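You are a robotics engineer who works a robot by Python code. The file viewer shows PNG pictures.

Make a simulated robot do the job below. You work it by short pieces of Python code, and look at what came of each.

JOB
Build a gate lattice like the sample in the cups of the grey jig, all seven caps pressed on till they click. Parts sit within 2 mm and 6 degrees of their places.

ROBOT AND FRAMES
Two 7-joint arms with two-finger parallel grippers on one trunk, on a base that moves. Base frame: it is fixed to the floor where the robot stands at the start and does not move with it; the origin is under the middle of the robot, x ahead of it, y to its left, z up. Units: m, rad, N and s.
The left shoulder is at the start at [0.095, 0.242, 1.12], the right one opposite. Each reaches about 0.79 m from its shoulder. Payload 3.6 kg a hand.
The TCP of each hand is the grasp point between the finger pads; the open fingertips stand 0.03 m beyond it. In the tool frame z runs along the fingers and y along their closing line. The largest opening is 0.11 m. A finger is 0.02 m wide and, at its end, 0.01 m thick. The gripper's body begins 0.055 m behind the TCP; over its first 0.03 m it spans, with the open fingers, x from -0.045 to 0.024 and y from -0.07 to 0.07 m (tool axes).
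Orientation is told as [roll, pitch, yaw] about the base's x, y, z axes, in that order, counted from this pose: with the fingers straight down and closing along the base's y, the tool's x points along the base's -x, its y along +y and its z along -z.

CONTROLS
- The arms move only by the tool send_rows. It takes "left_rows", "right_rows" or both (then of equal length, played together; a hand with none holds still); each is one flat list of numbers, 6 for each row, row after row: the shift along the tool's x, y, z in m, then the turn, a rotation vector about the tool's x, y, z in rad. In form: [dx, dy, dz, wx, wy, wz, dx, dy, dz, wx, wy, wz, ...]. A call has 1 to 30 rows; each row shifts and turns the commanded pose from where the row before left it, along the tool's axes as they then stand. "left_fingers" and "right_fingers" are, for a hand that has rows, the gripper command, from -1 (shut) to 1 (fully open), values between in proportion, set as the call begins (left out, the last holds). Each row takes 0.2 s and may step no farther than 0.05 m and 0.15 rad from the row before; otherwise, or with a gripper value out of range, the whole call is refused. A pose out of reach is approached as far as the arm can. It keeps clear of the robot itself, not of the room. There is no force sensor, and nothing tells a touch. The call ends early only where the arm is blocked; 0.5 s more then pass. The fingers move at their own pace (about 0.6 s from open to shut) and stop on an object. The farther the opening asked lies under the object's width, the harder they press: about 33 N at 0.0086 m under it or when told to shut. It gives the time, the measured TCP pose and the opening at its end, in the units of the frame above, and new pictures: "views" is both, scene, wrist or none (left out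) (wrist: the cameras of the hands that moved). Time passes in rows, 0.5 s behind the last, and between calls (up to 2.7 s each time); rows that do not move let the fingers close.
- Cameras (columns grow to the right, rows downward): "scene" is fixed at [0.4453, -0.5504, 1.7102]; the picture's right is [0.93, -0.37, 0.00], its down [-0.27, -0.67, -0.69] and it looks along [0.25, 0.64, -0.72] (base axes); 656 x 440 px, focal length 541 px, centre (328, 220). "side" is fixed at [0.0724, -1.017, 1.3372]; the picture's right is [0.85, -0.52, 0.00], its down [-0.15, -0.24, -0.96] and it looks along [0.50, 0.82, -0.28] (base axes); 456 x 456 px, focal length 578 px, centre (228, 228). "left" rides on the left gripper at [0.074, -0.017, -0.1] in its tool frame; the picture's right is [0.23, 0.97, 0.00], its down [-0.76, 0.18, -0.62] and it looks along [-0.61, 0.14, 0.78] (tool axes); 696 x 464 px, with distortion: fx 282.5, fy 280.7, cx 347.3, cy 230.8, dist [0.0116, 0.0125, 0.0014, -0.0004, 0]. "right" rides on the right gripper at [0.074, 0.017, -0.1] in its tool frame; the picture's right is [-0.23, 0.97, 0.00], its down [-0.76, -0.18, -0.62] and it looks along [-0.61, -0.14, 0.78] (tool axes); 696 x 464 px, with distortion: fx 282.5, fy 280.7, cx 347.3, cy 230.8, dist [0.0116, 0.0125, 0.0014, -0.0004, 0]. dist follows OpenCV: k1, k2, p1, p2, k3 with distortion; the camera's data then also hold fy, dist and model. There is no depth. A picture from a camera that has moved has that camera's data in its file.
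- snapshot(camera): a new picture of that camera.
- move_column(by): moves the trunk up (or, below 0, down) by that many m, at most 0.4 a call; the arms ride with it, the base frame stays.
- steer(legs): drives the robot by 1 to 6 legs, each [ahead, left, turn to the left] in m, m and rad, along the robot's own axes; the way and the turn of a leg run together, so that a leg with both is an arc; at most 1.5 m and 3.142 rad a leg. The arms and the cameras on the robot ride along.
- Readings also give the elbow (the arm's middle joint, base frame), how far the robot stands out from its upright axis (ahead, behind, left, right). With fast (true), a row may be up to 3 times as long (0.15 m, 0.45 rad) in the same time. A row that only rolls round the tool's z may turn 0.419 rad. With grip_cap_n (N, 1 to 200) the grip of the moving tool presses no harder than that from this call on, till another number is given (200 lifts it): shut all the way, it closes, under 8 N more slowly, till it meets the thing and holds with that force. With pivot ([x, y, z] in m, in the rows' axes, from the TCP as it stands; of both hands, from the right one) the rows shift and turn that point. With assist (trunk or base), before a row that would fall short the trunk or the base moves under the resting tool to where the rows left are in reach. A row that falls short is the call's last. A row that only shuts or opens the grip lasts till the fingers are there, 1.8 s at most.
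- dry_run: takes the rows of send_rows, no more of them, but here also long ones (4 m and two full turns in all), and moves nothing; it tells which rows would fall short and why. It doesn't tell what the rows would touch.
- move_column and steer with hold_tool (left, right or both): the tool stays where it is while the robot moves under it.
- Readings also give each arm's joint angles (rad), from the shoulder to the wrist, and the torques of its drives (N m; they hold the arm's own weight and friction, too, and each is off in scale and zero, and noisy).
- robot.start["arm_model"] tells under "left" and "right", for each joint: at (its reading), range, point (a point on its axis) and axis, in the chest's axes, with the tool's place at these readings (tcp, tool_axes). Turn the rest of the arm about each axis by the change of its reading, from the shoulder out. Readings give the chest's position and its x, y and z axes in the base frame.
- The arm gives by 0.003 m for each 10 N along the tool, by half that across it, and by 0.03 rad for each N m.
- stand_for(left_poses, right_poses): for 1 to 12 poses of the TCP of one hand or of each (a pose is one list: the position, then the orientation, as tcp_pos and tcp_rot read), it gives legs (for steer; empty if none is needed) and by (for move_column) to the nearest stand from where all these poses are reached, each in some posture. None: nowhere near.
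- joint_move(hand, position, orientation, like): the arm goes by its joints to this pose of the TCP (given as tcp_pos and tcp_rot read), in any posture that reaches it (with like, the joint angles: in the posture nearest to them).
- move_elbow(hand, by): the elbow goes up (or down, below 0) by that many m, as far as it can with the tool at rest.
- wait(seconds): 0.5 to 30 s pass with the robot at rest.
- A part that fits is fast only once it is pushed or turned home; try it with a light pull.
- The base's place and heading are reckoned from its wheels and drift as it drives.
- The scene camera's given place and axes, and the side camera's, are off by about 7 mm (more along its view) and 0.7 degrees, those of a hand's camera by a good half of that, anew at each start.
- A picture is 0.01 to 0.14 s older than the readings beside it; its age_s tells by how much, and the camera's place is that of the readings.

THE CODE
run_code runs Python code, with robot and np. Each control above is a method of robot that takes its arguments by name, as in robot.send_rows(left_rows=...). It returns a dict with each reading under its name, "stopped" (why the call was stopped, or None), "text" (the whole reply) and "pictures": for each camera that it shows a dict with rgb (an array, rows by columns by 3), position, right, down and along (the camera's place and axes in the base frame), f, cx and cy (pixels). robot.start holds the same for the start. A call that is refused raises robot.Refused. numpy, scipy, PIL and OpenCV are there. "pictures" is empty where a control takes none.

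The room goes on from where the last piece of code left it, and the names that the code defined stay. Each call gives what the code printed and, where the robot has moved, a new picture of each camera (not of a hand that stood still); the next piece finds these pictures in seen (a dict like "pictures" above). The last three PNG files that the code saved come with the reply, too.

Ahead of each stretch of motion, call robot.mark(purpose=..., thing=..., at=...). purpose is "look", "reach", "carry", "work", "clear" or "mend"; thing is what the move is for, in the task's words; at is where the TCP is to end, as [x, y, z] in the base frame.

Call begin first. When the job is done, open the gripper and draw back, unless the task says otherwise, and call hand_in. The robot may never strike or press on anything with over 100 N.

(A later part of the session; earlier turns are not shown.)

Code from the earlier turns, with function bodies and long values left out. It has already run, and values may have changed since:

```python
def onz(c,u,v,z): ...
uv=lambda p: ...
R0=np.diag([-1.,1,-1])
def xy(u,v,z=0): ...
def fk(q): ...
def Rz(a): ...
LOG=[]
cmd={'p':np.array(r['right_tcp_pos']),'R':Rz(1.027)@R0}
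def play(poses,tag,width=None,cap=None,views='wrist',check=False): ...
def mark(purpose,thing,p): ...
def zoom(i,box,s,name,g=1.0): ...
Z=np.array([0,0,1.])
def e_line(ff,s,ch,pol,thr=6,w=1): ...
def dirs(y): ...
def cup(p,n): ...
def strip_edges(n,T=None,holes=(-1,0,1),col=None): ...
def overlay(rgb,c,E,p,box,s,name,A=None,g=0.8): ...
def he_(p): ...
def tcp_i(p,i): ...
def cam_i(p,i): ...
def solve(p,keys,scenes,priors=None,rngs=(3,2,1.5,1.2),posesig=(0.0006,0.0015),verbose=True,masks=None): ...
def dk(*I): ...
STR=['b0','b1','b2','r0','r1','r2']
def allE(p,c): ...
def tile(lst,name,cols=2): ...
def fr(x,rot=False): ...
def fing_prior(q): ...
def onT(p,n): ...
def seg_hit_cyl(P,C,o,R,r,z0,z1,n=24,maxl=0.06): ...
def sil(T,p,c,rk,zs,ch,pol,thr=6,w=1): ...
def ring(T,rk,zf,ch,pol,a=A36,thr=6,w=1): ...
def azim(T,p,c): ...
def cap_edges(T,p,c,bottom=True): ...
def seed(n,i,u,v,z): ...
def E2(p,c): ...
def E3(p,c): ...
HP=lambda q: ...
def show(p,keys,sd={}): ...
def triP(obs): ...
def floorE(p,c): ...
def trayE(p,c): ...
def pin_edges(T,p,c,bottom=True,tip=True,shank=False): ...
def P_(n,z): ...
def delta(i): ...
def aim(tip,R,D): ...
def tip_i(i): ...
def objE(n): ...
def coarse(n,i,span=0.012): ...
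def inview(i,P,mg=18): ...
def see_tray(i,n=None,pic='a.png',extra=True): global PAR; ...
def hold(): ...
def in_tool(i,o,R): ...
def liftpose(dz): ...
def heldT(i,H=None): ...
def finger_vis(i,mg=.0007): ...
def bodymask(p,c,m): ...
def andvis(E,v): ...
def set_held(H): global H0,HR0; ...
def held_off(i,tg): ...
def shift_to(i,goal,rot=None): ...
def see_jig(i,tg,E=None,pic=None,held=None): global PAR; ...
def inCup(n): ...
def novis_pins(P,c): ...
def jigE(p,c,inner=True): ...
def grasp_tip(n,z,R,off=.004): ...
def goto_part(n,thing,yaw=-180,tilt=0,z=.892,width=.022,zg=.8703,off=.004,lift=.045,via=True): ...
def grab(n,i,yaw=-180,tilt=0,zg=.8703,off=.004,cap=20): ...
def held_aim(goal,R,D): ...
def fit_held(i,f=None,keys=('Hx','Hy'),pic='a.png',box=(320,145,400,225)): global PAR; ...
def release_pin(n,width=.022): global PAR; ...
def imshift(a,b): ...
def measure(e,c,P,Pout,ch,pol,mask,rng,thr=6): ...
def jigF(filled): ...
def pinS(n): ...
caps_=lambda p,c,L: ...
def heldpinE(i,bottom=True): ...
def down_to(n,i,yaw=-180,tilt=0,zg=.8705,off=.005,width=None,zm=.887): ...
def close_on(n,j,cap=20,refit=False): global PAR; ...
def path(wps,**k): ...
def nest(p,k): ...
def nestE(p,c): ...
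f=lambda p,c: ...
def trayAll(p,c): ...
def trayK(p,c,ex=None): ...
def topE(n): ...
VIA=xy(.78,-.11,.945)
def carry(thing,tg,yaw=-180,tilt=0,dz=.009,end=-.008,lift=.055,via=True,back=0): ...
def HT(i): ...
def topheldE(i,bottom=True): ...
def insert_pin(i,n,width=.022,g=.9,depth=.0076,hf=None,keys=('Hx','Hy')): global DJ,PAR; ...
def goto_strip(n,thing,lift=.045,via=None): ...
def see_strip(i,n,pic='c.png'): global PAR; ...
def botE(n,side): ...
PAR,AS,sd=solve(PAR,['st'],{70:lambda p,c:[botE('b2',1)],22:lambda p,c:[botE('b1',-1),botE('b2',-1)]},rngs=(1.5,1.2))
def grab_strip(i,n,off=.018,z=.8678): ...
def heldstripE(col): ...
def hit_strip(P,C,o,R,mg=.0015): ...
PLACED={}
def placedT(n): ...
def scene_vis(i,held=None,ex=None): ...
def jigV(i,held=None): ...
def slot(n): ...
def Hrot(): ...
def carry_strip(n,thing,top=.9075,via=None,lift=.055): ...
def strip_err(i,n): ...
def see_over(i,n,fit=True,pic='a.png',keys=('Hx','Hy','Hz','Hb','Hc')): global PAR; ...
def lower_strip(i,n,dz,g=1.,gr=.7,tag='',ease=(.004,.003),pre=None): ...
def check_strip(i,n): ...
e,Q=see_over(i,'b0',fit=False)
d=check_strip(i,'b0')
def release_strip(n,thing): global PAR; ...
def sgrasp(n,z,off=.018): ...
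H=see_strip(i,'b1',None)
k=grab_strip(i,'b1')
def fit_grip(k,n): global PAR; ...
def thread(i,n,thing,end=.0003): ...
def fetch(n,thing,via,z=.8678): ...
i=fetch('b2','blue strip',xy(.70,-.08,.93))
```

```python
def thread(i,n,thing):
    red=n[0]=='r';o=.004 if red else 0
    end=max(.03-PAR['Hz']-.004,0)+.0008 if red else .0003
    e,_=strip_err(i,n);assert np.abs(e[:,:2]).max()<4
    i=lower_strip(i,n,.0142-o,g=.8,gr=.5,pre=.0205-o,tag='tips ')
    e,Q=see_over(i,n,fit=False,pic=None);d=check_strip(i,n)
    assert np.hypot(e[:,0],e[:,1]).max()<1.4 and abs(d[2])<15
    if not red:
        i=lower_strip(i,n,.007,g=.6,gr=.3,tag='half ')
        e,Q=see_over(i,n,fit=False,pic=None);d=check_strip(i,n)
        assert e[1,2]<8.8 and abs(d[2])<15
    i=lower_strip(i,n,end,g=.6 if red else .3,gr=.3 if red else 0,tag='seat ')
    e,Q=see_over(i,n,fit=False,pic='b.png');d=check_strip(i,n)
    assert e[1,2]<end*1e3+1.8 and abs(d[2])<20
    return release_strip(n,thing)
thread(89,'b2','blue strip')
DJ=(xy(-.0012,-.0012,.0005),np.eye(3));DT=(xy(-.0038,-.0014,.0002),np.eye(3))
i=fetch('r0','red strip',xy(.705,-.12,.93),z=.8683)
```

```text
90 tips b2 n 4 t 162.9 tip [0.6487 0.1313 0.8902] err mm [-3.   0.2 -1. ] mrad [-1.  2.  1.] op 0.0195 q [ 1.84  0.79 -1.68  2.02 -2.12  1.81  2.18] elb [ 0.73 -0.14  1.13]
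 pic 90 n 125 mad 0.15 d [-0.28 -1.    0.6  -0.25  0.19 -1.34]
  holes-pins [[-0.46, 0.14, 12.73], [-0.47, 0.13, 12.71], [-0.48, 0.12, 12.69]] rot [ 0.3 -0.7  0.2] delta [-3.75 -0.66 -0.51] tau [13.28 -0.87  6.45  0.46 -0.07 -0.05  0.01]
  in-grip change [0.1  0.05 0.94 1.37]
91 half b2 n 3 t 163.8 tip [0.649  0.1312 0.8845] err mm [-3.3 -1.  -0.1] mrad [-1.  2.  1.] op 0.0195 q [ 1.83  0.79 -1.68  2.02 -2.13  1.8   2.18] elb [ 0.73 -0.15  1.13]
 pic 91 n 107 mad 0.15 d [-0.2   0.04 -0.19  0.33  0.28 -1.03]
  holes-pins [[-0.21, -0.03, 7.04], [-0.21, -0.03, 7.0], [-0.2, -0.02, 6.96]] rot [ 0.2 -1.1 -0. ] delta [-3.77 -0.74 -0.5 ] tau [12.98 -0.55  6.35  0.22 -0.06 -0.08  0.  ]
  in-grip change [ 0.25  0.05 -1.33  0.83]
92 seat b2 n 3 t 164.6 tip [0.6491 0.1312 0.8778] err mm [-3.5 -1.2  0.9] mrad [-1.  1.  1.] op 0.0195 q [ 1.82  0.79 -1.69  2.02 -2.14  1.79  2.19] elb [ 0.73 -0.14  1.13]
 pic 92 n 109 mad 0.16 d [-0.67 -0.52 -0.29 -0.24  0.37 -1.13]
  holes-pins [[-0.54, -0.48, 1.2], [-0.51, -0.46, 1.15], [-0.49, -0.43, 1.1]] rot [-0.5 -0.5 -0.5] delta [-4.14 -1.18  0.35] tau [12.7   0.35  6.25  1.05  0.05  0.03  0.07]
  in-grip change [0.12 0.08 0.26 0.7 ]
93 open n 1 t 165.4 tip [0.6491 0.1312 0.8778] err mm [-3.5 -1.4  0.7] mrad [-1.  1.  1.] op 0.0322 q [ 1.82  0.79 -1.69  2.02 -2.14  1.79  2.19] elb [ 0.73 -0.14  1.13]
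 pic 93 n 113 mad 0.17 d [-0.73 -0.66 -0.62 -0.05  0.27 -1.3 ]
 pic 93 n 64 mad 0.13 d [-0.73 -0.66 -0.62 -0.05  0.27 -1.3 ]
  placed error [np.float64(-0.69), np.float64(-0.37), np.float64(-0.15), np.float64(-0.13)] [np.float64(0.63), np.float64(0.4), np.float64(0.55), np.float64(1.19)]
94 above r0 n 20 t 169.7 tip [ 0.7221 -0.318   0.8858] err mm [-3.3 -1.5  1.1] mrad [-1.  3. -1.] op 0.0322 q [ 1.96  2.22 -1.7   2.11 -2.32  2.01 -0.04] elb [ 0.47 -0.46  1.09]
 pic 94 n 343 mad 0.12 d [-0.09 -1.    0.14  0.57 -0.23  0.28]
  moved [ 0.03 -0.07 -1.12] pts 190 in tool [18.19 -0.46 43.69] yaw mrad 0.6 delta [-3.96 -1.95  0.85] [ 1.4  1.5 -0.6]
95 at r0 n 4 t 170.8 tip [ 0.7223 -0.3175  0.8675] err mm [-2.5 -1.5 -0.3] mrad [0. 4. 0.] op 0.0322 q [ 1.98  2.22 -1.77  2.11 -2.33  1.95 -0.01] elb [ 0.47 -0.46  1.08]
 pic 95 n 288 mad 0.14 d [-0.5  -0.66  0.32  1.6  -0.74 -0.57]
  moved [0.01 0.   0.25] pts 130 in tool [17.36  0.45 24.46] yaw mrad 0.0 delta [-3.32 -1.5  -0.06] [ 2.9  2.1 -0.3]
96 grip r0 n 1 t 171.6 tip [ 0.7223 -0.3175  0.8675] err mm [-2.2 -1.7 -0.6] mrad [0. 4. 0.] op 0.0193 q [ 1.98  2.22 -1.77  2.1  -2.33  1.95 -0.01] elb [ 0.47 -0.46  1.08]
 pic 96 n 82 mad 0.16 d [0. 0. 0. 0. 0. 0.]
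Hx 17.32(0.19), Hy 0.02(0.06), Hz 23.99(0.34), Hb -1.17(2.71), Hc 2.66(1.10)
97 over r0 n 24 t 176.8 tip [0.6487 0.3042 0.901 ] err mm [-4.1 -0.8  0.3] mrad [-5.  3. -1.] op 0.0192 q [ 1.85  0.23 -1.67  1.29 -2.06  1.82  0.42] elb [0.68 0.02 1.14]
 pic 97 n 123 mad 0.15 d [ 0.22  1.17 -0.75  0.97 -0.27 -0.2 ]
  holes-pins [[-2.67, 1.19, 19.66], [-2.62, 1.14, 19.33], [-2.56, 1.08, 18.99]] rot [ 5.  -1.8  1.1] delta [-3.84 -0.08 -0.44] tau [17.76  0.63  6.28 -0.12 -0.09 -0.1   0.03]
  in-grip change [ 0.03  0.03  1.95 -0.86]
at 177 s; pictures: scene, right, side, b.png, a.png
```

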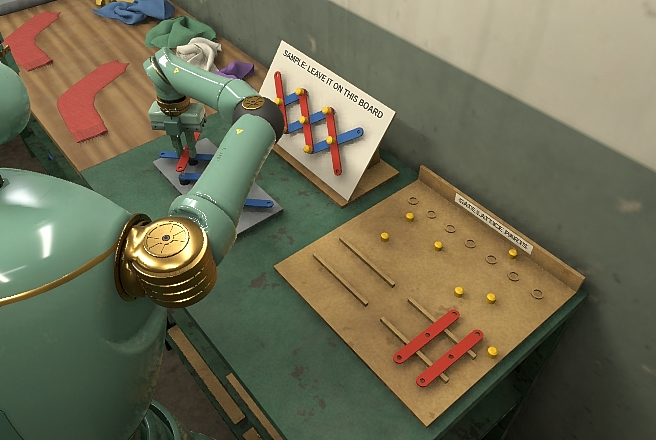

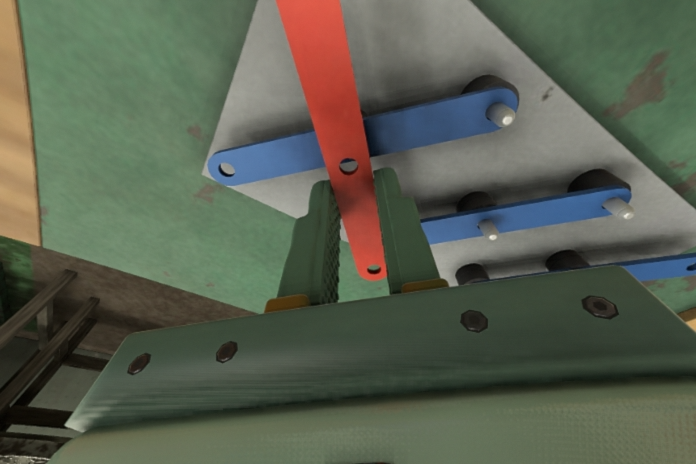

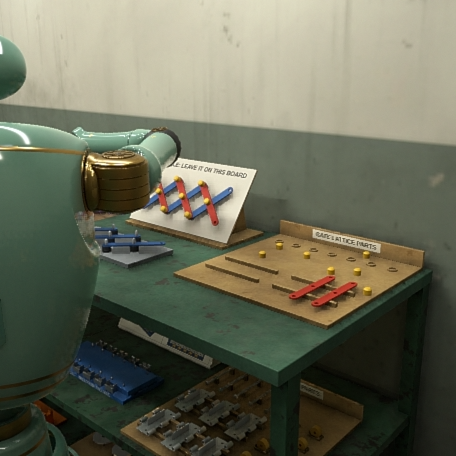

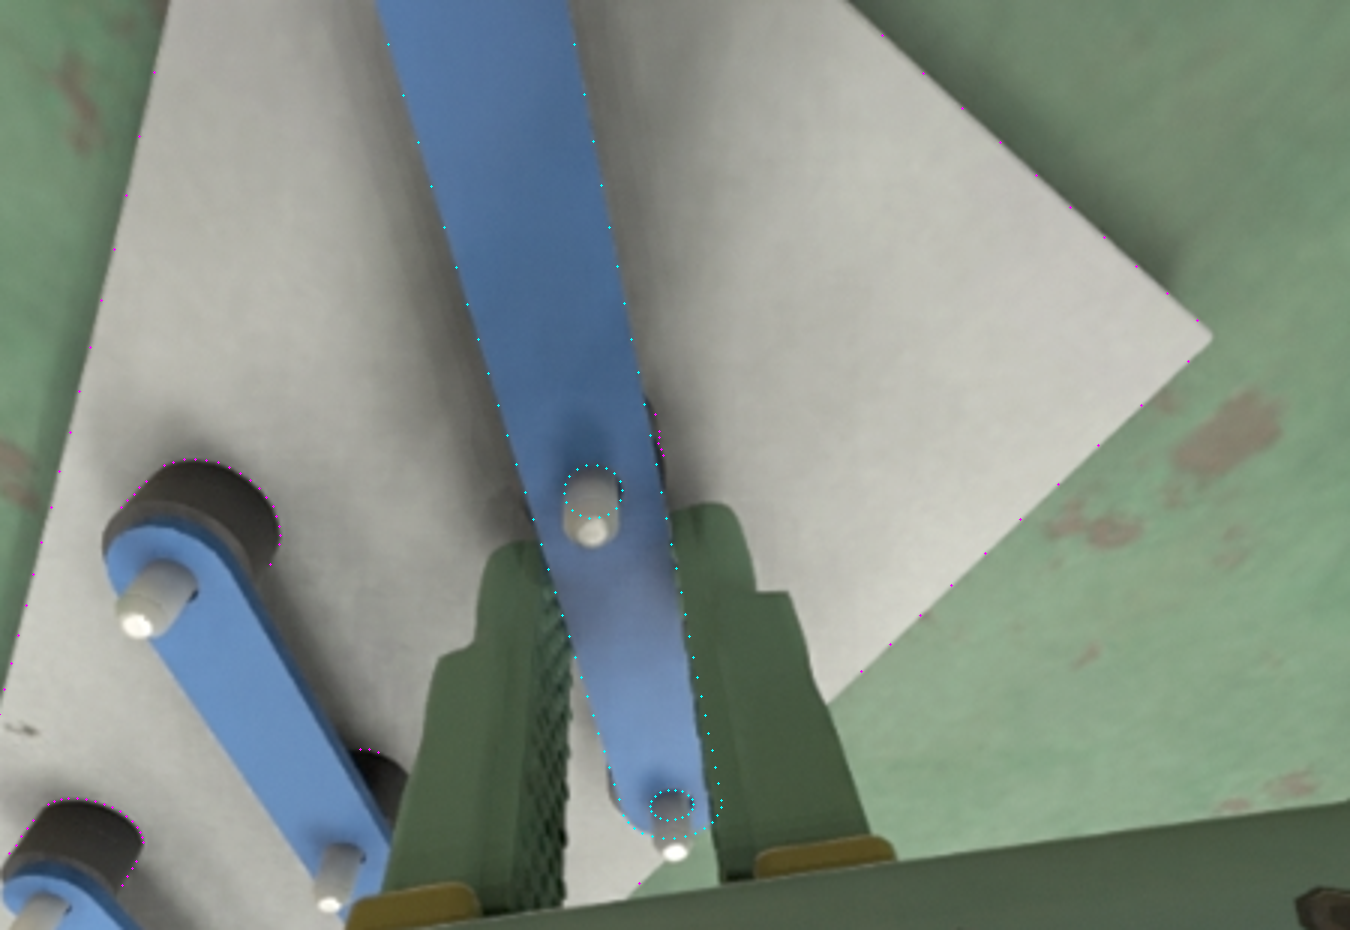

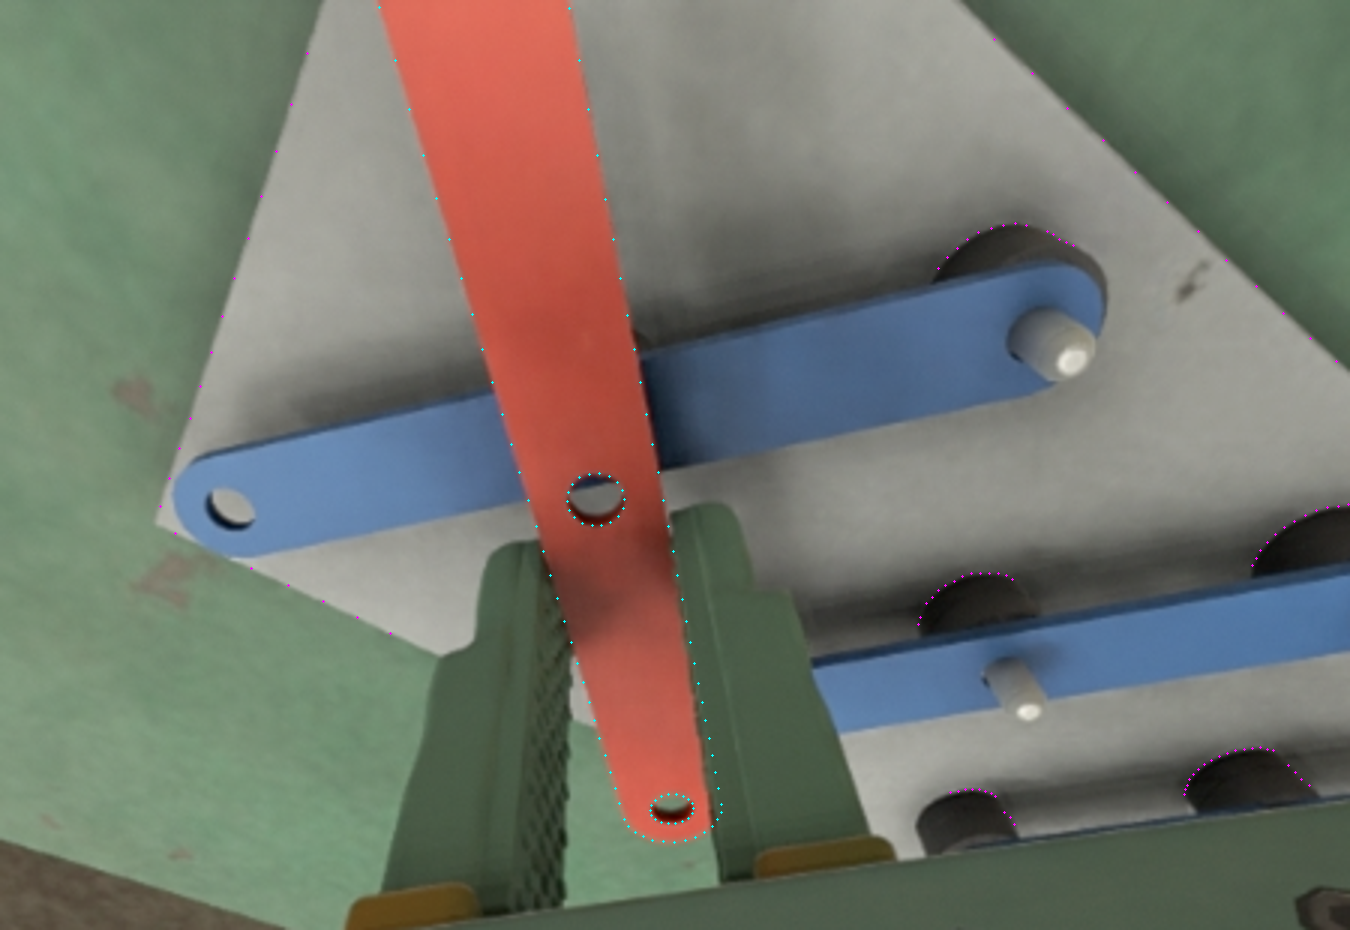

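```python
i=thread(97,'r0','red strip')
zoom(i,(150,0,650,310),3,'a.png')
```

```text
98 tips r0 n 4 t 177.7 tip [0.6508 0.3033 0.8918] err mm [-2.8  0.7 -1.8] mrad [-7.  4. -1.] op 0.0192 q [ 1.83  0.24 -1.68  1.29 -2.06  1.81  0.42] elb [0.68 0.02 1.13]
 pic 98 n 114 mad 0.15 d [ 0.59 -0.53  0.55 -1.22 -0.58  0.29]
  holes-pins [[-0.18, 0.23, 10.45], [-0.1, 0.15, 10.13], [-0.03, 0.08, 9.81]] rot [ 5.4 -1.   1.5] delta [-3.43 -0.16 -0.47] tau [17.53  0.45  6.39  0.09 -0.11 -0.11  0.06]
  in-grip change [ 0.05  0.03  2.29 -0.69]
99 seat r0 n 3 t 178.8 tip [0.6508 0.3032 0.8845] err mm [-2.8  1.3  0.1] mrad [-2. -2. -5.] op 0.0192 q [ 1.82  0.24 -1.68  1.29 -2.07  1.79  0.44] elb [0.68 0.02 1.13]
 pic 99 n 92 mad 0.14 d [ 0.4   0.02 -0.39 -0.5  -0.03  1.16]
  holes-pins [[0.18, 0.76, 2.65], [0.24, 0.7, 2.92], [0.29, 0.64, 3.19]] rot [-1.1  4.4  1.2] delta [-3.13  0.51 -0.49] tau [17.51  0.68  6.64  0.17 -0.11 -0.12  0.05]
  in-grip change [ 0.09 -0.    0.63 -0.12]
100 open n 1 t 179.3 tip [0.6508 0.3032 0.8845] err mm [-2.9  1.1  0.4] mrad [-2. -2. -5.] op 0.0322 q [ 1.82  0.24 -1.68  1.29 -2.07  1.79  0.44] elb [0.68 0.01 1.13]
 pic 100 n 91 mad 0.15 d [ 0.38 -0.27 -0.37 -0.45 -0.18  0.92]
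 pic 100 n 64 mad 0.13 d [ 0.38 -0.27 -0.37 -0.45 -0.18  0.92]
  placed error [np.float64(0.24), np.float64(0.64), np.float64(0.06), np.float64(-4.86)] [np.float64(0.42), np.float64(0.67), np.float64(0.58), np.float64(1.15)]
at 179 s; pictures: scene, right, side, b.png, a.png
```

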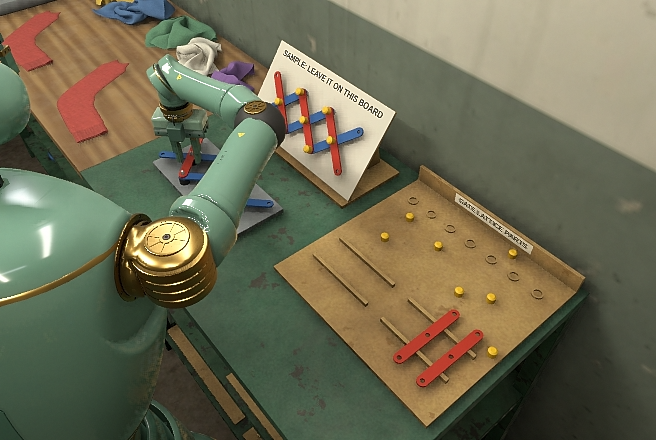

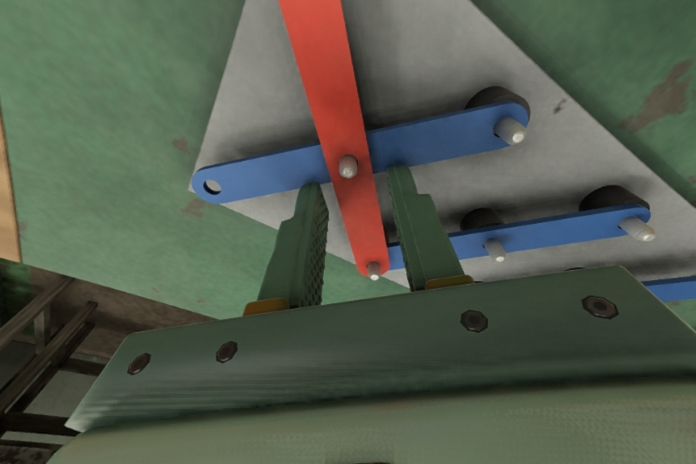

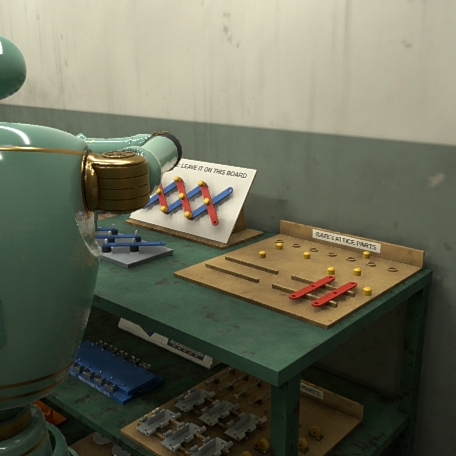

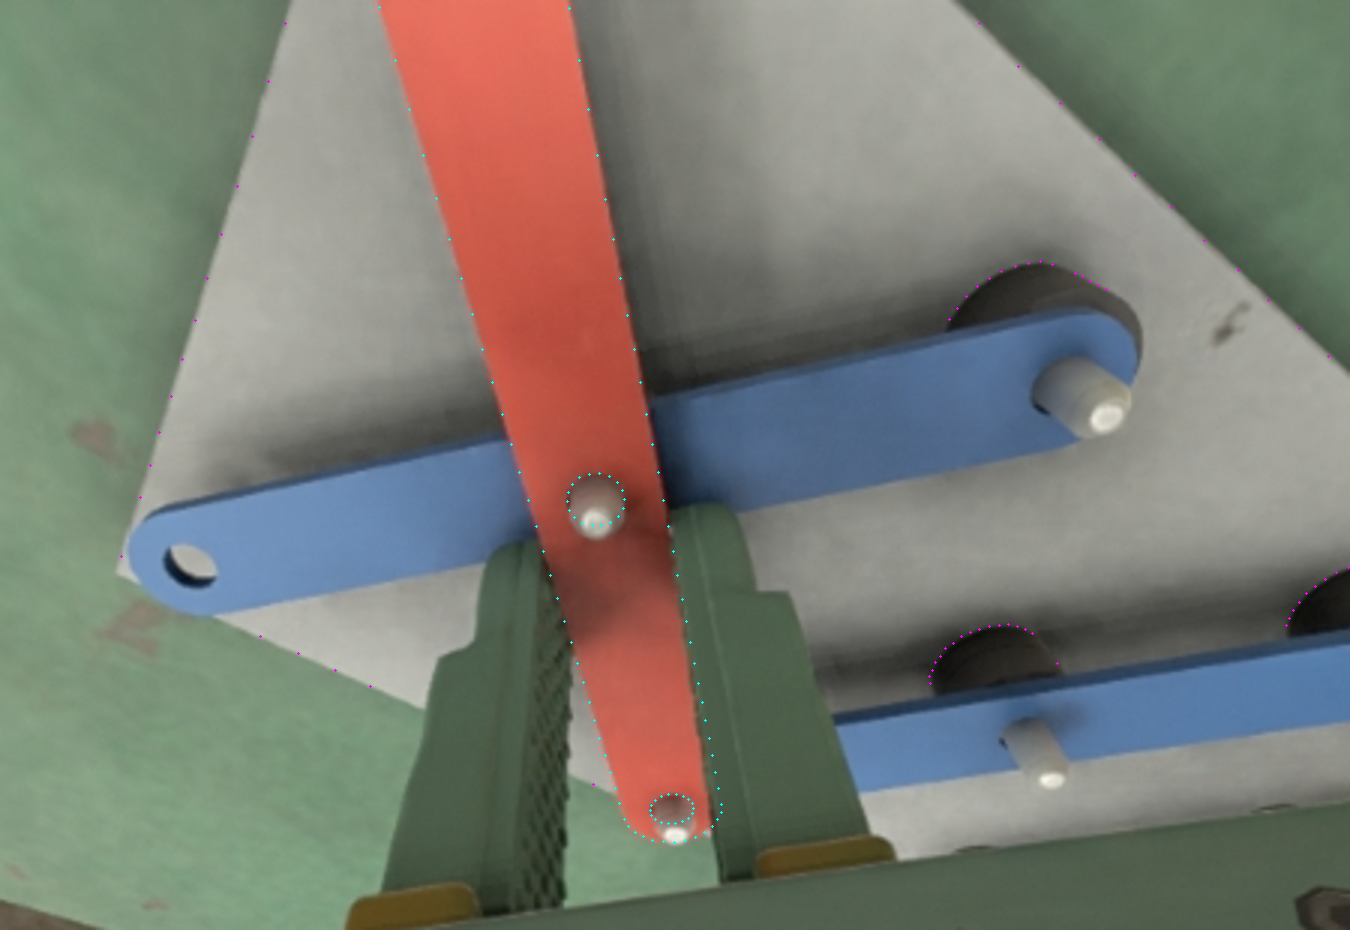

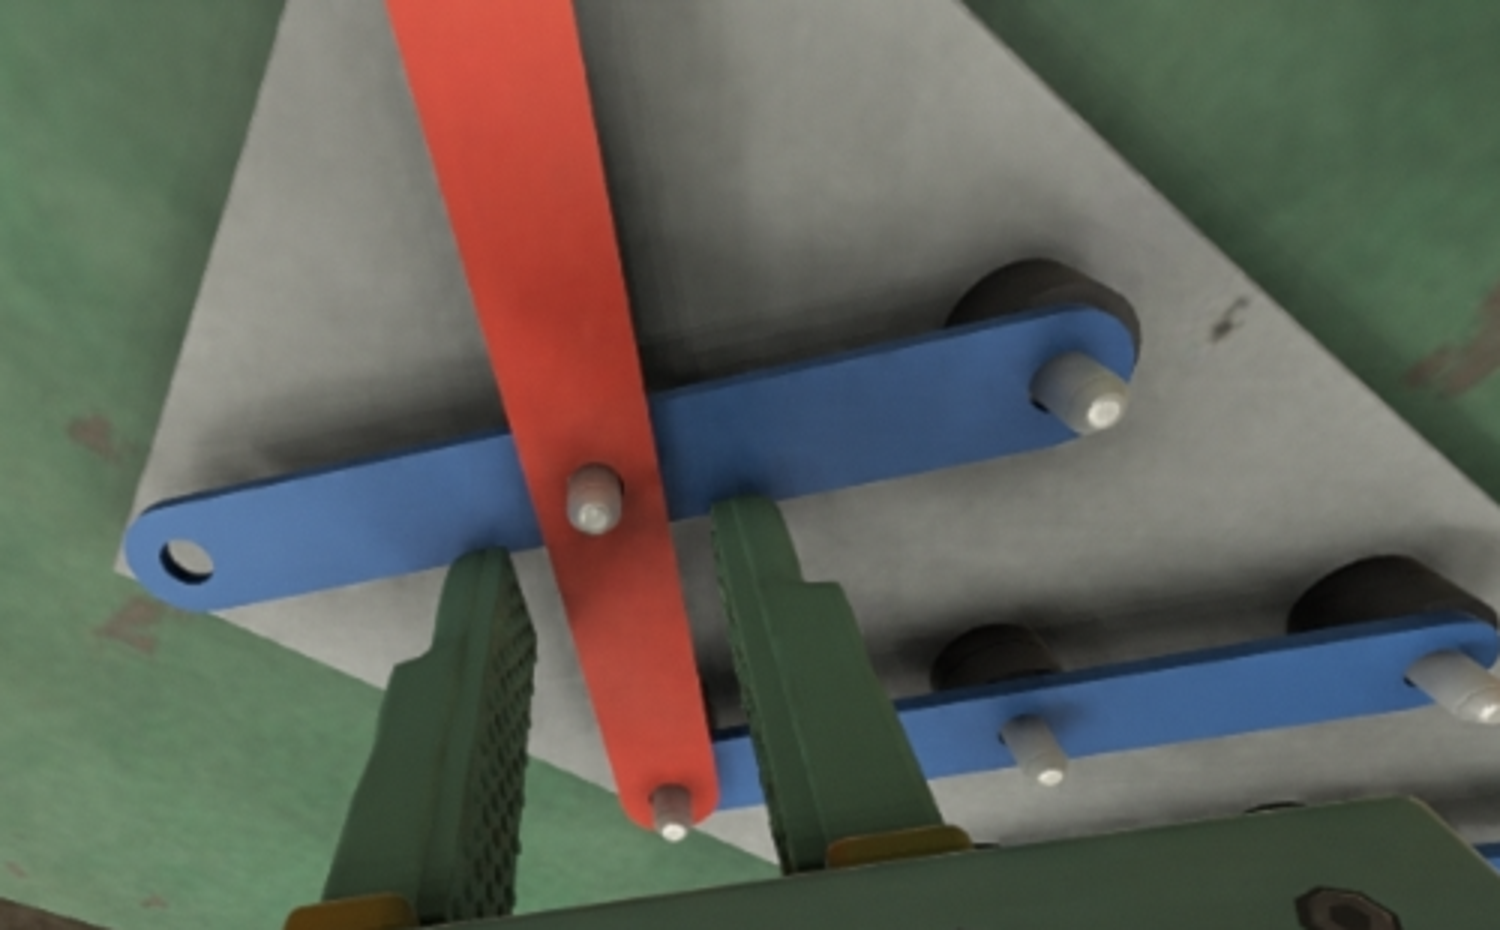

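```python
import os
_overlay=overlay;QUIET=True
def overlay(rgb,c,E,p,box,s,name,A=None,g=0.8):
    if QUIET: return None
    return _overlay(rgb,c,E,p,box,s,name,A,g)
DJ=(xy(-.0035,-.0003,-.0002),np.eye(3));DT=(xy(-.0035,-.0016,.0004),np.eye(3))
i=fetch('r1','red strip',xy(.705,-.14,.93),z=.8688)
i=thread(i,'r1','red strip')
```

```text
101 above r1 n 25 t 184.6 tip [ 0.7211 -0.3736  0.8856] err mm [-2.2 -0.3  2.3] mrad [-4. -1.  3.] op 0.0322 q [ 1.92  2.3  -1.65  2.   -2.31  2.01 -0.23] elb [ 0.44 -0.47  1.09]
 pic 101 n 243 mad 0.11 d [-0.25 -0.27 -0.86 -1.26 -0.52  0.27]
  moved [-0.01  0.05  0.5 ] pts 180 in tool [17.66  0.44 44.22] yaw mrad 1.9 delta [-3.17 -1.08  1.53] [-5.6 -0.9  2.4]
102 at r1 n 4 t 185.8 tip [ 0.7208 -0.3741  0.8673] err mm [-2.2 -0.3  0.4] mrad [-2.  3.  4.] op 0.0322 q [ 1.95  2.3  -1.72  1.98 -2.31  1.95 -0.21] elb [ 0.44 -0.46  1.08]
 pic 102 n 193 mad 0.10 d [-0.32 -0.78 -0.43 -0.95 -0.66 -0.43]
  moved [-0.01 -0.04 -0.41] pts 132 in tool [17.87 -0.02 24.64] yaw mrad 0.5 delta [-3.08 -1.12  0.36] [-3.1  2.5  2.5]
103 grip r1 n 1 t 187.0 tip [ 0.7208 -0.3741  0.8673] err mm [-2.6  0.2  0.9] mrad [-3.  3.  4.] op 0.0193 q [ 1.95  2.3  -1.72  1.99 -2.31  1.95 -0.21] elb [ 0.44 -0.46  1.08]
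 pic 103 n 83 mad 0.11 d [0. 0. 0. 0. 0. 0.]
Hx 18.11(0.18), Hy 0.04(0.06), Hz 24.84(0.33), Hb 0.53(2.65), Hc 1.45(1.07)
104 over r1 n 23 t 192.0 tip [0.6498 0.2037 0.9026] err mm [-2.7  0.4 -0.9] mrad [-5. -0. -3.] op 0.0193 q [ 1.86  0.56 -1.66  1.75 -2.09  1.83  0.56] elb [ 0.72 -0.08  1.14]
 pic 104 n 80 mad 0.15 d [ 0.16  0.68 -0.36  0.02  0.45  0.18]
  holes-pins [[0.25, 0.8, 19.55], [0.48, 0.57, 19.32], [0.7, 0.34, 19.1]] rot [ 4.  -0.5  4.6] delta [-3.08  0.31 -1.16] tau [15.69  0.11  6.88  0.13 -0.11 -0.08  0.03]
  in-grip change [ 0.08  0.01  1.16 -0.45]
105 tips r1 n 4 t 193.7 tip [0.6494 0.2033 0.8935] err mm [-3.1  0.6  0.1] mrad [-7.  2.  3.] op 0.0193 q [ 1.84  0.56 -1.66  1.75 -2.1   1.82  0.56] elb [ 0.72 -0.07  1.13]
 pic 105 n 78 mad 0.14 d [ 0.13  0.55 -0.68  0.53  0.41 -0.58]
  holes-pins [[0.19, -0.18, 10.98], [-0.03, 0.03, 10.67], [-0.24, 0.24, 10.37]] rot [ 4.9 -1.3 -4.3] delta [-3.13  0.12 -0.64] tau [15.73  0.39  6.86  0.46 -0.13 -0.04  0.06]
  in-grip change [ 0.06  0.01  2.21 -0.3 ]
106 seat r1 n 4 t 194.5 tip [0.6495 0.2033 0.8847] err mm [-4.4 -0.2  0.5] mrad [-9.  1.  2.] op 0.0193 q [ 1.82  0.56 -1.67  1.75 -2.11  1.8   0.57] elb [ 0.72 -0.08  1.13]
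 pic 106 n 79 mad 0.14 d [0.76 1.07 0.04 0.43 0.54 0.85]
  holes-pins [[-0.6, -0.52, 3.06], [-0.75, -0.38, 2.82], [-0.89, -0.23, 2.58]] rot [ 4.1 -0.7 -2.9] delta [-3.86 -0.27  0.23] tau [14.89 -0.82  6.61  0.63  0.09  0.07  0.04]
  in-grip change [ 0.13  0.03 -0.18 -1.11]
107 open n 1 t 195.1 tip [0.6495 0.2033 0.8847] err mm [-3.4 -0.9  0.3] mrad [-9.  1.  2.] op 0.0321 q [ 1.82  0.56 -1.67  1.76 -2.11  1.8   0.57] elb [ 0.72 -0.08  1.13]
 pic 107 n 80 mad 0.14 d [-0.12  0.54 -0.92  0.06  0.75 -0.12]
 pic 107 n 64 mad 0.11 d [-0.12  0.54 -0.92  0.06  0.75 -0.12]
  placed error [np.float64(-0.77), np.float64(-0.25), np.float64(-0.02), np.float64(5.83)] [np.float64(0.41), np.float64(0.67), np.float64(0.57), np.float64(1.15)]
at 195 s; pictures: scene, right, side
```

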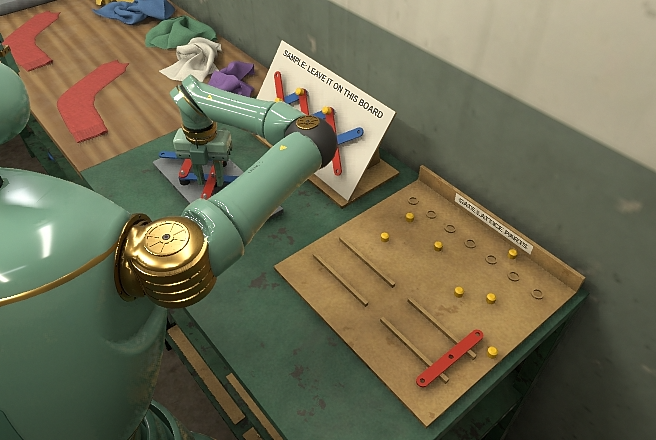

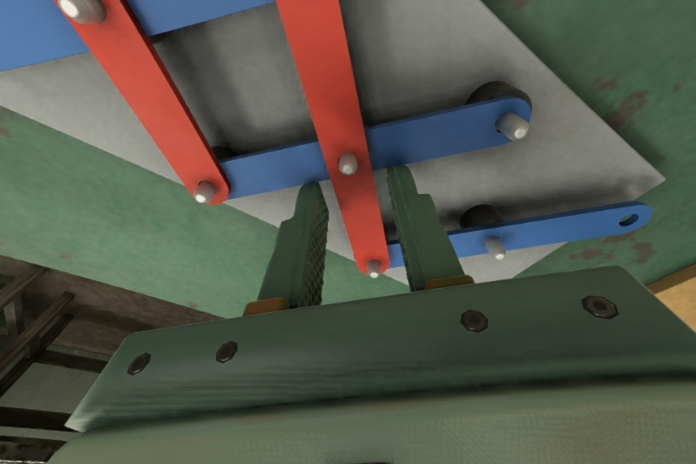

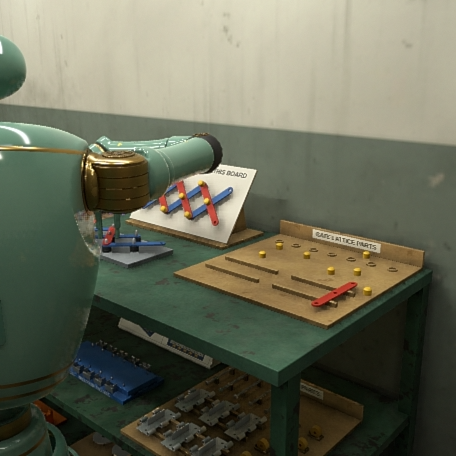

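```python
DJ=(xy(-.0034,0,-.0005),np.eye(3));DT=(xy(-.0031,-.0012,.0008),np.eye(3))
i=fetch('r2','red strip',xy(.705,-.16,.93),z=.8688)
i=thread(i,'r2','red strip')
```

```text
108 above r2 n 24 t 200.5 tip [ 0.72   -0.4289  0.8852] err mm [-2.9  0.   0.6] mrad [0. 1. 0.] op 0.0321 q [ 1.93  2.34 -1.65  1.85 -2.33  2.   -0.42] elb [ 0.43 -0.47  1.09]
 pic 108 n 177 mad 0.12 d [-0.14 -0.08 -0.89  0.27 -0.43  0.23]
  moved [-0.07  0.   -1.07] pts 177 in tool [18.    0.34 42.47] yaw mrad 0.6 delta [-3.16 -0.81  0.2 ] [-1.6  0.3 -0.5]
109 at r2 n 4 t 201.6 tip [ 0.72   -0.4292  0.8686] err mm [-2.4 -1.2  0. ] mrad [-4.  2. -0.] op 0.0321 q [ 1.96  2.34 -1.7   1.84 -2.33  1.96 -0.4 ] elb [ 0.43 -0.47  1.08]
 pic 109 n 151 mad 0.12 d [-0.42 -0.34  0.03  0.06  0.12  0.01]
  moved [-0.02  0.14  0.62] pts 151 in tool [18.53 -0.44 25.93] yaw mrad 0.1 delta [-3.68 -1.12  0.29] [-3.6  1.7  0.3]
110 grip r2 n 1 t 203.1 tip [ 0.72   -0.4292  0.8686] err mm [-2.1 -1.3 -0.2] mrad [-4.  3. -0.] op 0.0193 q [ 1.95  2.34 -1.7   1.84 -2.33  1.96 -0.4 ] elb [ 0.43 -0.47  1.09]
 pic 110 n 83 mad 0.16 d [0. 0. 0. 0. 0. 0.]
Hx 18.24(0.18), Hy -0.01(0.06), Hz 25.25(0.33), Hb -1.93(2.71), Hc -1.19(1.11)
111 over r2 n 22 t 207.9 tip [0.6491 0.1044 0.9032] err mm [-2.8  0.7  0.7] mrad [-3. -0. -5.] op 0.0193 q [ 1.89  0.87 -1.68  2.11 -2.1   1.84  0.6 ] elb [ 0.73 -0.17  1.14]
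 pic 111 n 43 mad 0.09 d [-0.17 -0.7  -0.37 -0.33  0.02 -0.17]
  holes-pins [[-0.67, -0.47, 21.08], [-0.45, -0.69, 20.89], [-0.24, -0.9, 20.7]] rot [ 3.7 -0.2  4.4] delta [-3.91 -0.65  0.09] tau [13.01 -1.22  6.39 -0.22  0.03 -0.06 -0.02]
  in-grip change [ 0.07  0.03  3.89 -0.07]
112 tips r2 n 4 t 208.9 tip [0.6495 0.1049 0.8925] err mm [-4.3  0.9 -0.3] mrad [-6. -0.  4.] op 0.0193 q [ 1.87  0.87 -1.69  2.1  -2.12  1.81  0.6 ] elb [ 0.73 -0.17  1.13]
 pic 112 n 42 mad 0.12 d [ 0.53 -0.36 -0.11 -0.35 -0.3  -1.  ]
  holes-pins [[0.25, -0.02, 10.5], [0.02, 0.21, 10.26], [-0.2, 0.44, 10.03]] rot [ 4.7 -0.1 -4.6] delta [-3.71 -0.4   0.19] tau [12.53 -0.66  6.14  0.08 -0.26 -0.14  0.04]
  in-grip change [0.08 0.04 3.81 0.07]
113 seat r2 n 4 t 210.0 tip [0.6494 0.1048 0.8838] err mm [-2.4 -0.3  1. ] mrad [-7. -0.  5.] op 0.0193 q [ 1.85  0.87 -1.7   2.1  -2.13  1.8   0.61] elb [ 0.73 -0.17  1.13]
 pic 113 n 39 mad 0.09 d [-0.26  0.08 -0.21  0.03  0.35 -0.68]
  holes-pins [[0.55, -0.53, 1.87], [0.32, -0.3, 1.65], [0.09, -0.07, 1.42]] rot [ 4.4 -0.2 -4.6] delta [-3.38 -0.81  0.31] tau [13.01 -0.71  6.22  0.32 -0.02  0.02 -0.06]
  in-grip change [0.1  0.05 2.87 0.1 ]
114 open n 1 t 210.5 tip [0.6494 0.1048 0.8838] err mm [-2.6 -0.7  0.9] mrad [-7. -0.  3.] op 0.032 q [ 1.85  0.87 -1.7   2.1  -2.13  1.8   0.61] elb [ 0.73 -0.17  1.13]
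 pic 114 n 40 mad 0.12 d [-0.01  0.42 -0.15  0.33  0.39 -0.06]
 pic 114 n 87 mad 0.20 d [-0.01  0.42 -0.15  0.33  0.39 -0.06]
  placed error [np.float64(-0.56), np.float64(0.72), np.float64(-0.29), np.float64(-12.1)] [np.float64(0.36), np.float64(0.54), np.float64(0.57), np.float64(1.05)]
at 211 s; pictures: scene, right, side
```

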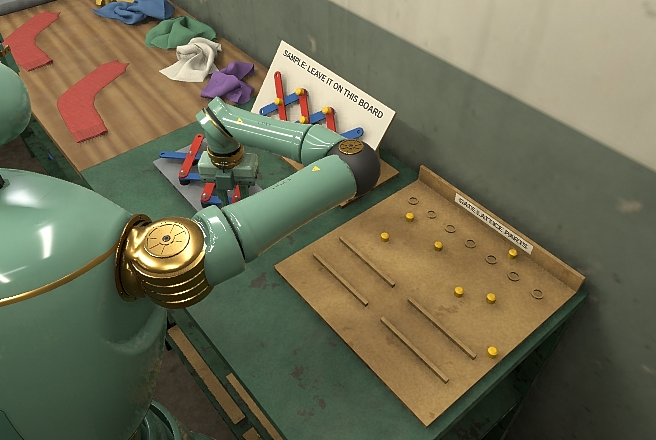

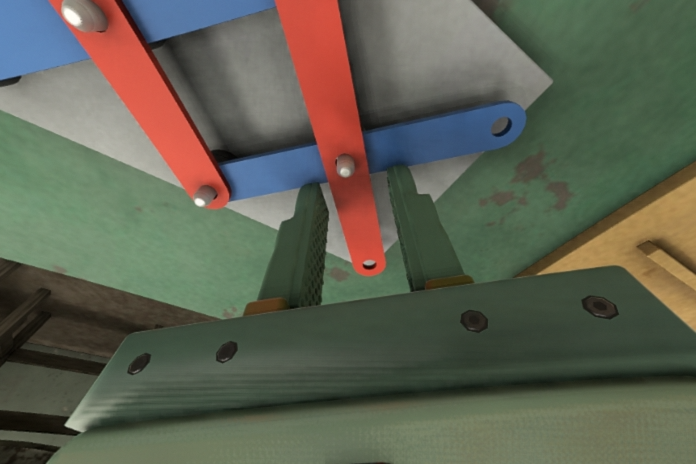

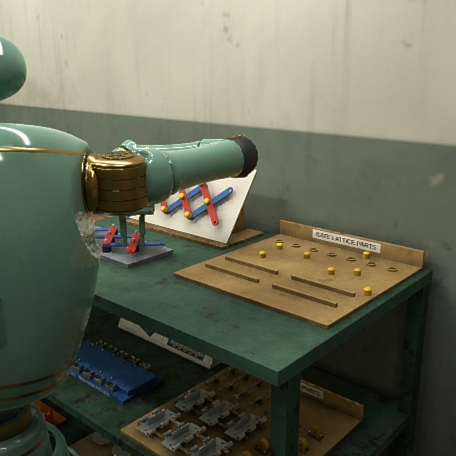

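```python
print('wall',[uv(onz(cam_i(PAR,59),*a,0.)) for a in [(430,156),(690,99)]])
QUIET=False
def trayE(p,c):
    def f1(p): a,b=dirs(p['ta']);return np.array([p['tx'],p['ty'],p['tz2']]),a,b
    def f2(p): a,b=dirs(p['ta']);return np.array([p['tx'],p['ty'],p['tz2']]),-b,-a
    return [e_line(f1,np.linspace(.004,.38,100),'r',1,w=.7),e_line(f2,np.linspace(.004,.41,100),'r',1,w=.7)]
def heldcapE(i,bottom=True):
    def f(p,c):
        T=HT(i);a0,el=azim(T,p,c)
        E=[ring(T,'kr',lambda p:p['kh'],'yb',1,np.linspace(0,6.28,60),thr=6)]
        if el>.35: E.append(ring(T,'kr',lambda p:-.0008,'yel',1,a0+np.linspace(-1.3,1.3,24),thr=4,w=.7))
        return andvis(E,finger_vis(i,.0007))
    return f
RED=PAR['jz']+.008
def seat(n): o=cup(PAR,n).copy();o[2]=RED+.0008;return o    # origin of a cap whose bottom rests on the red strip
def see_cap(i,n,fit=False,pic=None):
    global PAR
    PAR,AS,sd=solve(PAR,dk(i),{i:jigV(i,'cap')},rngs=(3,1.2),verbose=False)
    keys=['Hx','Hy']
    q,A2,sd=solve(PAR,keys,{i:heldcapE(i)},rngs=(2,1.2),masks={i:bodymask},verbose=False);d=np.array([q[k]-PAR[k] for k in keys])*1e3
    if fit: PAR=q
    o=held_off(i,seat(n));F=force(i)
    print('  cap-seat',o[0].round(2),'tilt',o[1].round(1),'in-grip',d.round(2),'delta',(uv(delta(i)[0])*1e3).round(2),'pts',sum(len(a[1]) for a in AS[i]),'F',F.round(1))
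    if pic: _overlay(LOG[i]['pic']['rgb'],cam_i(PAR,i),heldcapE(i)(PAR,cam_i(PAR,i)),PAR,(310,135,400,225),7,pic,g=.7)
    return o[0],d
REF=[None]
def force(i):
    if REF[0] is None: return np.zeros(3)
    e=LOG[i];a,b,pts,axs=fk(e['q']);cR=e['chest'][1];a=a+b[:,2]*.03
    Jv=np.array([cR@np.cross(axs[k],a-pts[k]) for k in range(7)]);w=1/np.array([.5,.7,.35,.4,.12,.12,.06])
    return uv(-np.linalg.lstsq(Jv*w[:,None],(e['tau']-LOG[REF[0]]['tau'])*w,rcond=None)[0])
def fetch_cap(k,n,via):
    global VIA
    VIA=via;REF[0]=None
    i=goto_part(k,'cap',z=.884,width=.03,zg=.8635,off=.002,lift=.04)
    see_tray(i,k,None,False)
    j=down_to(k,i,zg=.8635,off=.002,zm=.876)
    c=close_on(k,j,cap=200);assert .013<LOG[c]['op']<.018
    i=carry('cap',seat(n),dz=.016,end=0,lift=.06)
    see_cap(i,n,True,'a.png');return i
DT=(xy(-.0028,-.0016,.0004),np.eye(3));DJ=(xy(-.0028,-.0015,.0003),np.eye(3))
i=fetch_cap('k0','cL',xy(.74,-.06,.94))
```

```text
wall [array([ 1.0719, -0.6592,  0.    ]), array([ 1.0747, -1.4078,  0.    ])]
115 above k0 n 16 t 214.1 tip [ 0.8447 -0.1529  0.8836] err mm [-3.6 -0.4 -2.4] mrad [-2.  3.  6.] op 0.0301 q [ 1.86  1.56 -1.7   1.76 -2.16  1.85  0.34] elb [ 0.65 -0.37  1.12]
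 pic 115 n 44 mad 0.05 d [ 0.17 -0.6  -0.02 -0.15  0.14 -0.58]
   k0 score 39 at [ 0.8441 -0.1543] moved [0.23 0.25] n 43
  tip - part [-3.51  0.93 22.83] delta [-4.07 -0.43 -1.57] [-1.6  3.9  3.4]
116 at k0 n 4 t 215.2 tip [ 0.8462 -0.1538  0.8651] err mm [-3.8 -0.2 -0.8] mrad [-2.  5.  4.] op 0.0301 q [ 1.83  1.55 -1.72  1.75 -2.13  1.77  0.37] elb [ 0.65 -0.37  1.12]
 pic 116 n 49 mad 0.06 d [ 0.78 -0.18 -0.15 -0.09 -0.13 -0.15]
  in tool [ 1.92   -0.5971 34.87  ] refit moves 0.22 47 delta [-3.97 -1.02 -0.99]
117 grip k0 n 1 t 216.0 tip [ 0.8462 -0.1538  0.8651] err mm [-3.6 -0.5 -0.8] mrad [-2.  5.  4.] op 0.0155 q [ 1.82  1.55 -1.72  1.74 -2.13  1.77  0.37] elb [ 0.65 -0.37  1.12]
118 over n 22 t 220.7 tip [0.6606 0.3167 0.9085] err mm [-3.3 -1.3 -0.8] mrad [-2.  5.  6.] op 0.0154 q [ 1.81  0.2  -1.57  1.19 -2.17  1.93  1.09] elb [0.67 0.03 1.12]
  cap-seat [-1.8   0.11 14.5 ] tilt [1.1 0.5] in-grip [-0.36 -0.18] delta [-4.21 -1.55 -1.19] pts 56 F [0. 0. 0.]
at 221 s; pictures: scene, right, side, a.png
```

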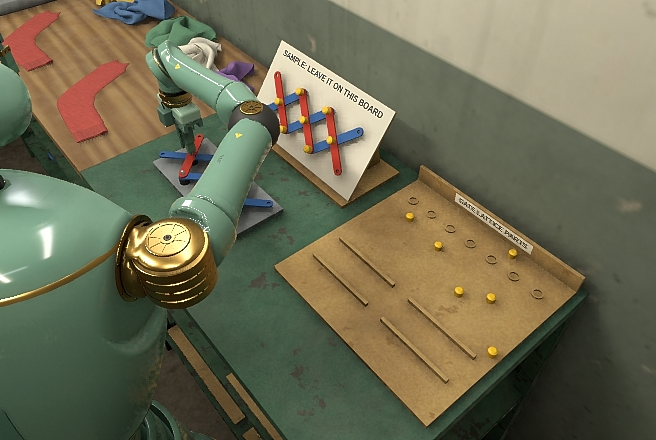

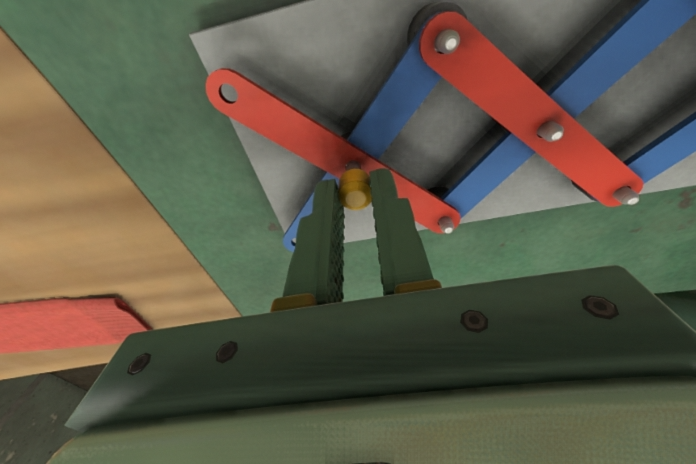

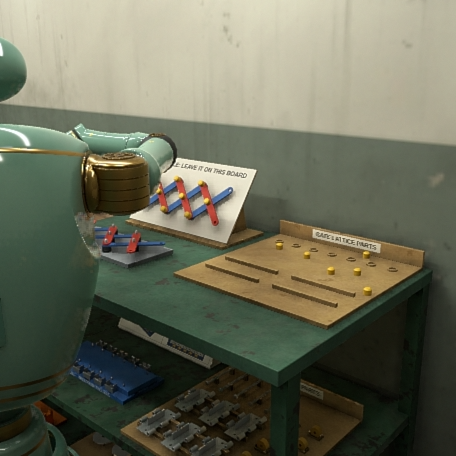

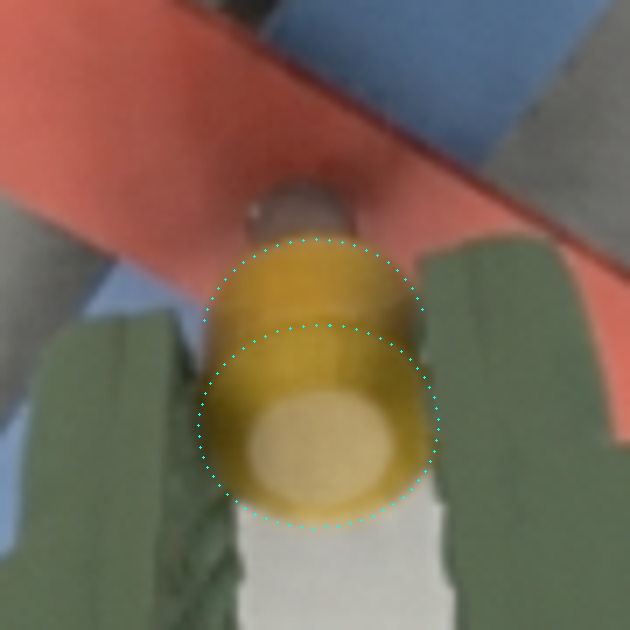

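```python
JS=['J'+n for n in STR]
PAR.update(zb=PAR['jz']+.004,zr=PAR['jz']+.008)
def placedT(n): return lambda p:(np.array([p[n+'x'],p[n+'y'],p['zb' if n[1]=='b' else 'zr']]),Rz(p[n+'a']))
def latE(i,held=None,which=None):
    def f(p,c):
        E=jigV(i,held)(p,c)
        for m in which or JS:
            free={'Jb0':(-1,),'Jb2':(1,),'Jr0':(1,),'Jr2':(-1,)}.get(m,())
            E+=andvis(strip_edges(m,T=placedT(m),col=PLACED[m],holes=free),scene_vis(i,held,m))
        return E
    return f
NOM={m+k:PAR[m+k] for m in JS for k in 'xya'}
def lat_prior(ref,s=.0004): return lambda q:[(q[k]-ref[k])/(s if k[-1]!='a' else s*12) for k in ref]
PAR,AS,sd=solve(PAR,dk(118)+list(NOM)+['zb','zr'],{118:latE(118,'cap')},priors=lat_prior(NOM),rngs=(2,1.2))
print('zb,zr over cup',(PAR['zb']-PAR['jz'])*1e3,(PAR['zr']-PAR['jz'])*1e3,sd['zb'],sd['zr'])
print({k:round((PAR[k]-NOM[k])*1e3,2) for k in NOM})
print(held_off(118,seat('cL')))
_overlay(LOG[118]['pic']['rgb'],cam_i(PAR,118),[],PAR,(190,0,690,260),2.4,'a.png',AS[118]);
```

```text
pic 118 n 294 mad 0.14 d [ 0.03 -0.6  -0.39 -0.08 -0.46 -1.17]
zb,zr over cup 4.612658858200724 8.036917945559718 0.00034804784889443785 0.00026441326683536
{'Jb0x': np.float64(0.05), 'Jb0y': np.float64(0.3), 'Jb0a': np.float64(-4.35), 'Jb1x': np.float64(0.0), 'Jb1y': np.float64(0.0), 'Jb1a': np.float64(2.09), 'Jb2x': np.float64(0.08), 'Jb2y': np.float64(0.16), 'Jb2a': np.float64(-1.03), 'Jr0x': np.float64(0.19), 'Jr0y': np.float64(0.43), 'Jr0a': np.float64(-4.37), 'Jr1x': np.float64(-0.46), 'Jr1y': np.float64(-0.28), 'Jr1a': np.float64(4.51), 'Jr2x': np.float64(0.0), 'Jr2y': np.float64(0.0), 'Jr2a': np.float64(0.0)}
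(array([-1.8229,  0.0784, 14.5344]), array([0.6519, 0.4202]))
at 221 s; pictures: a.png
```

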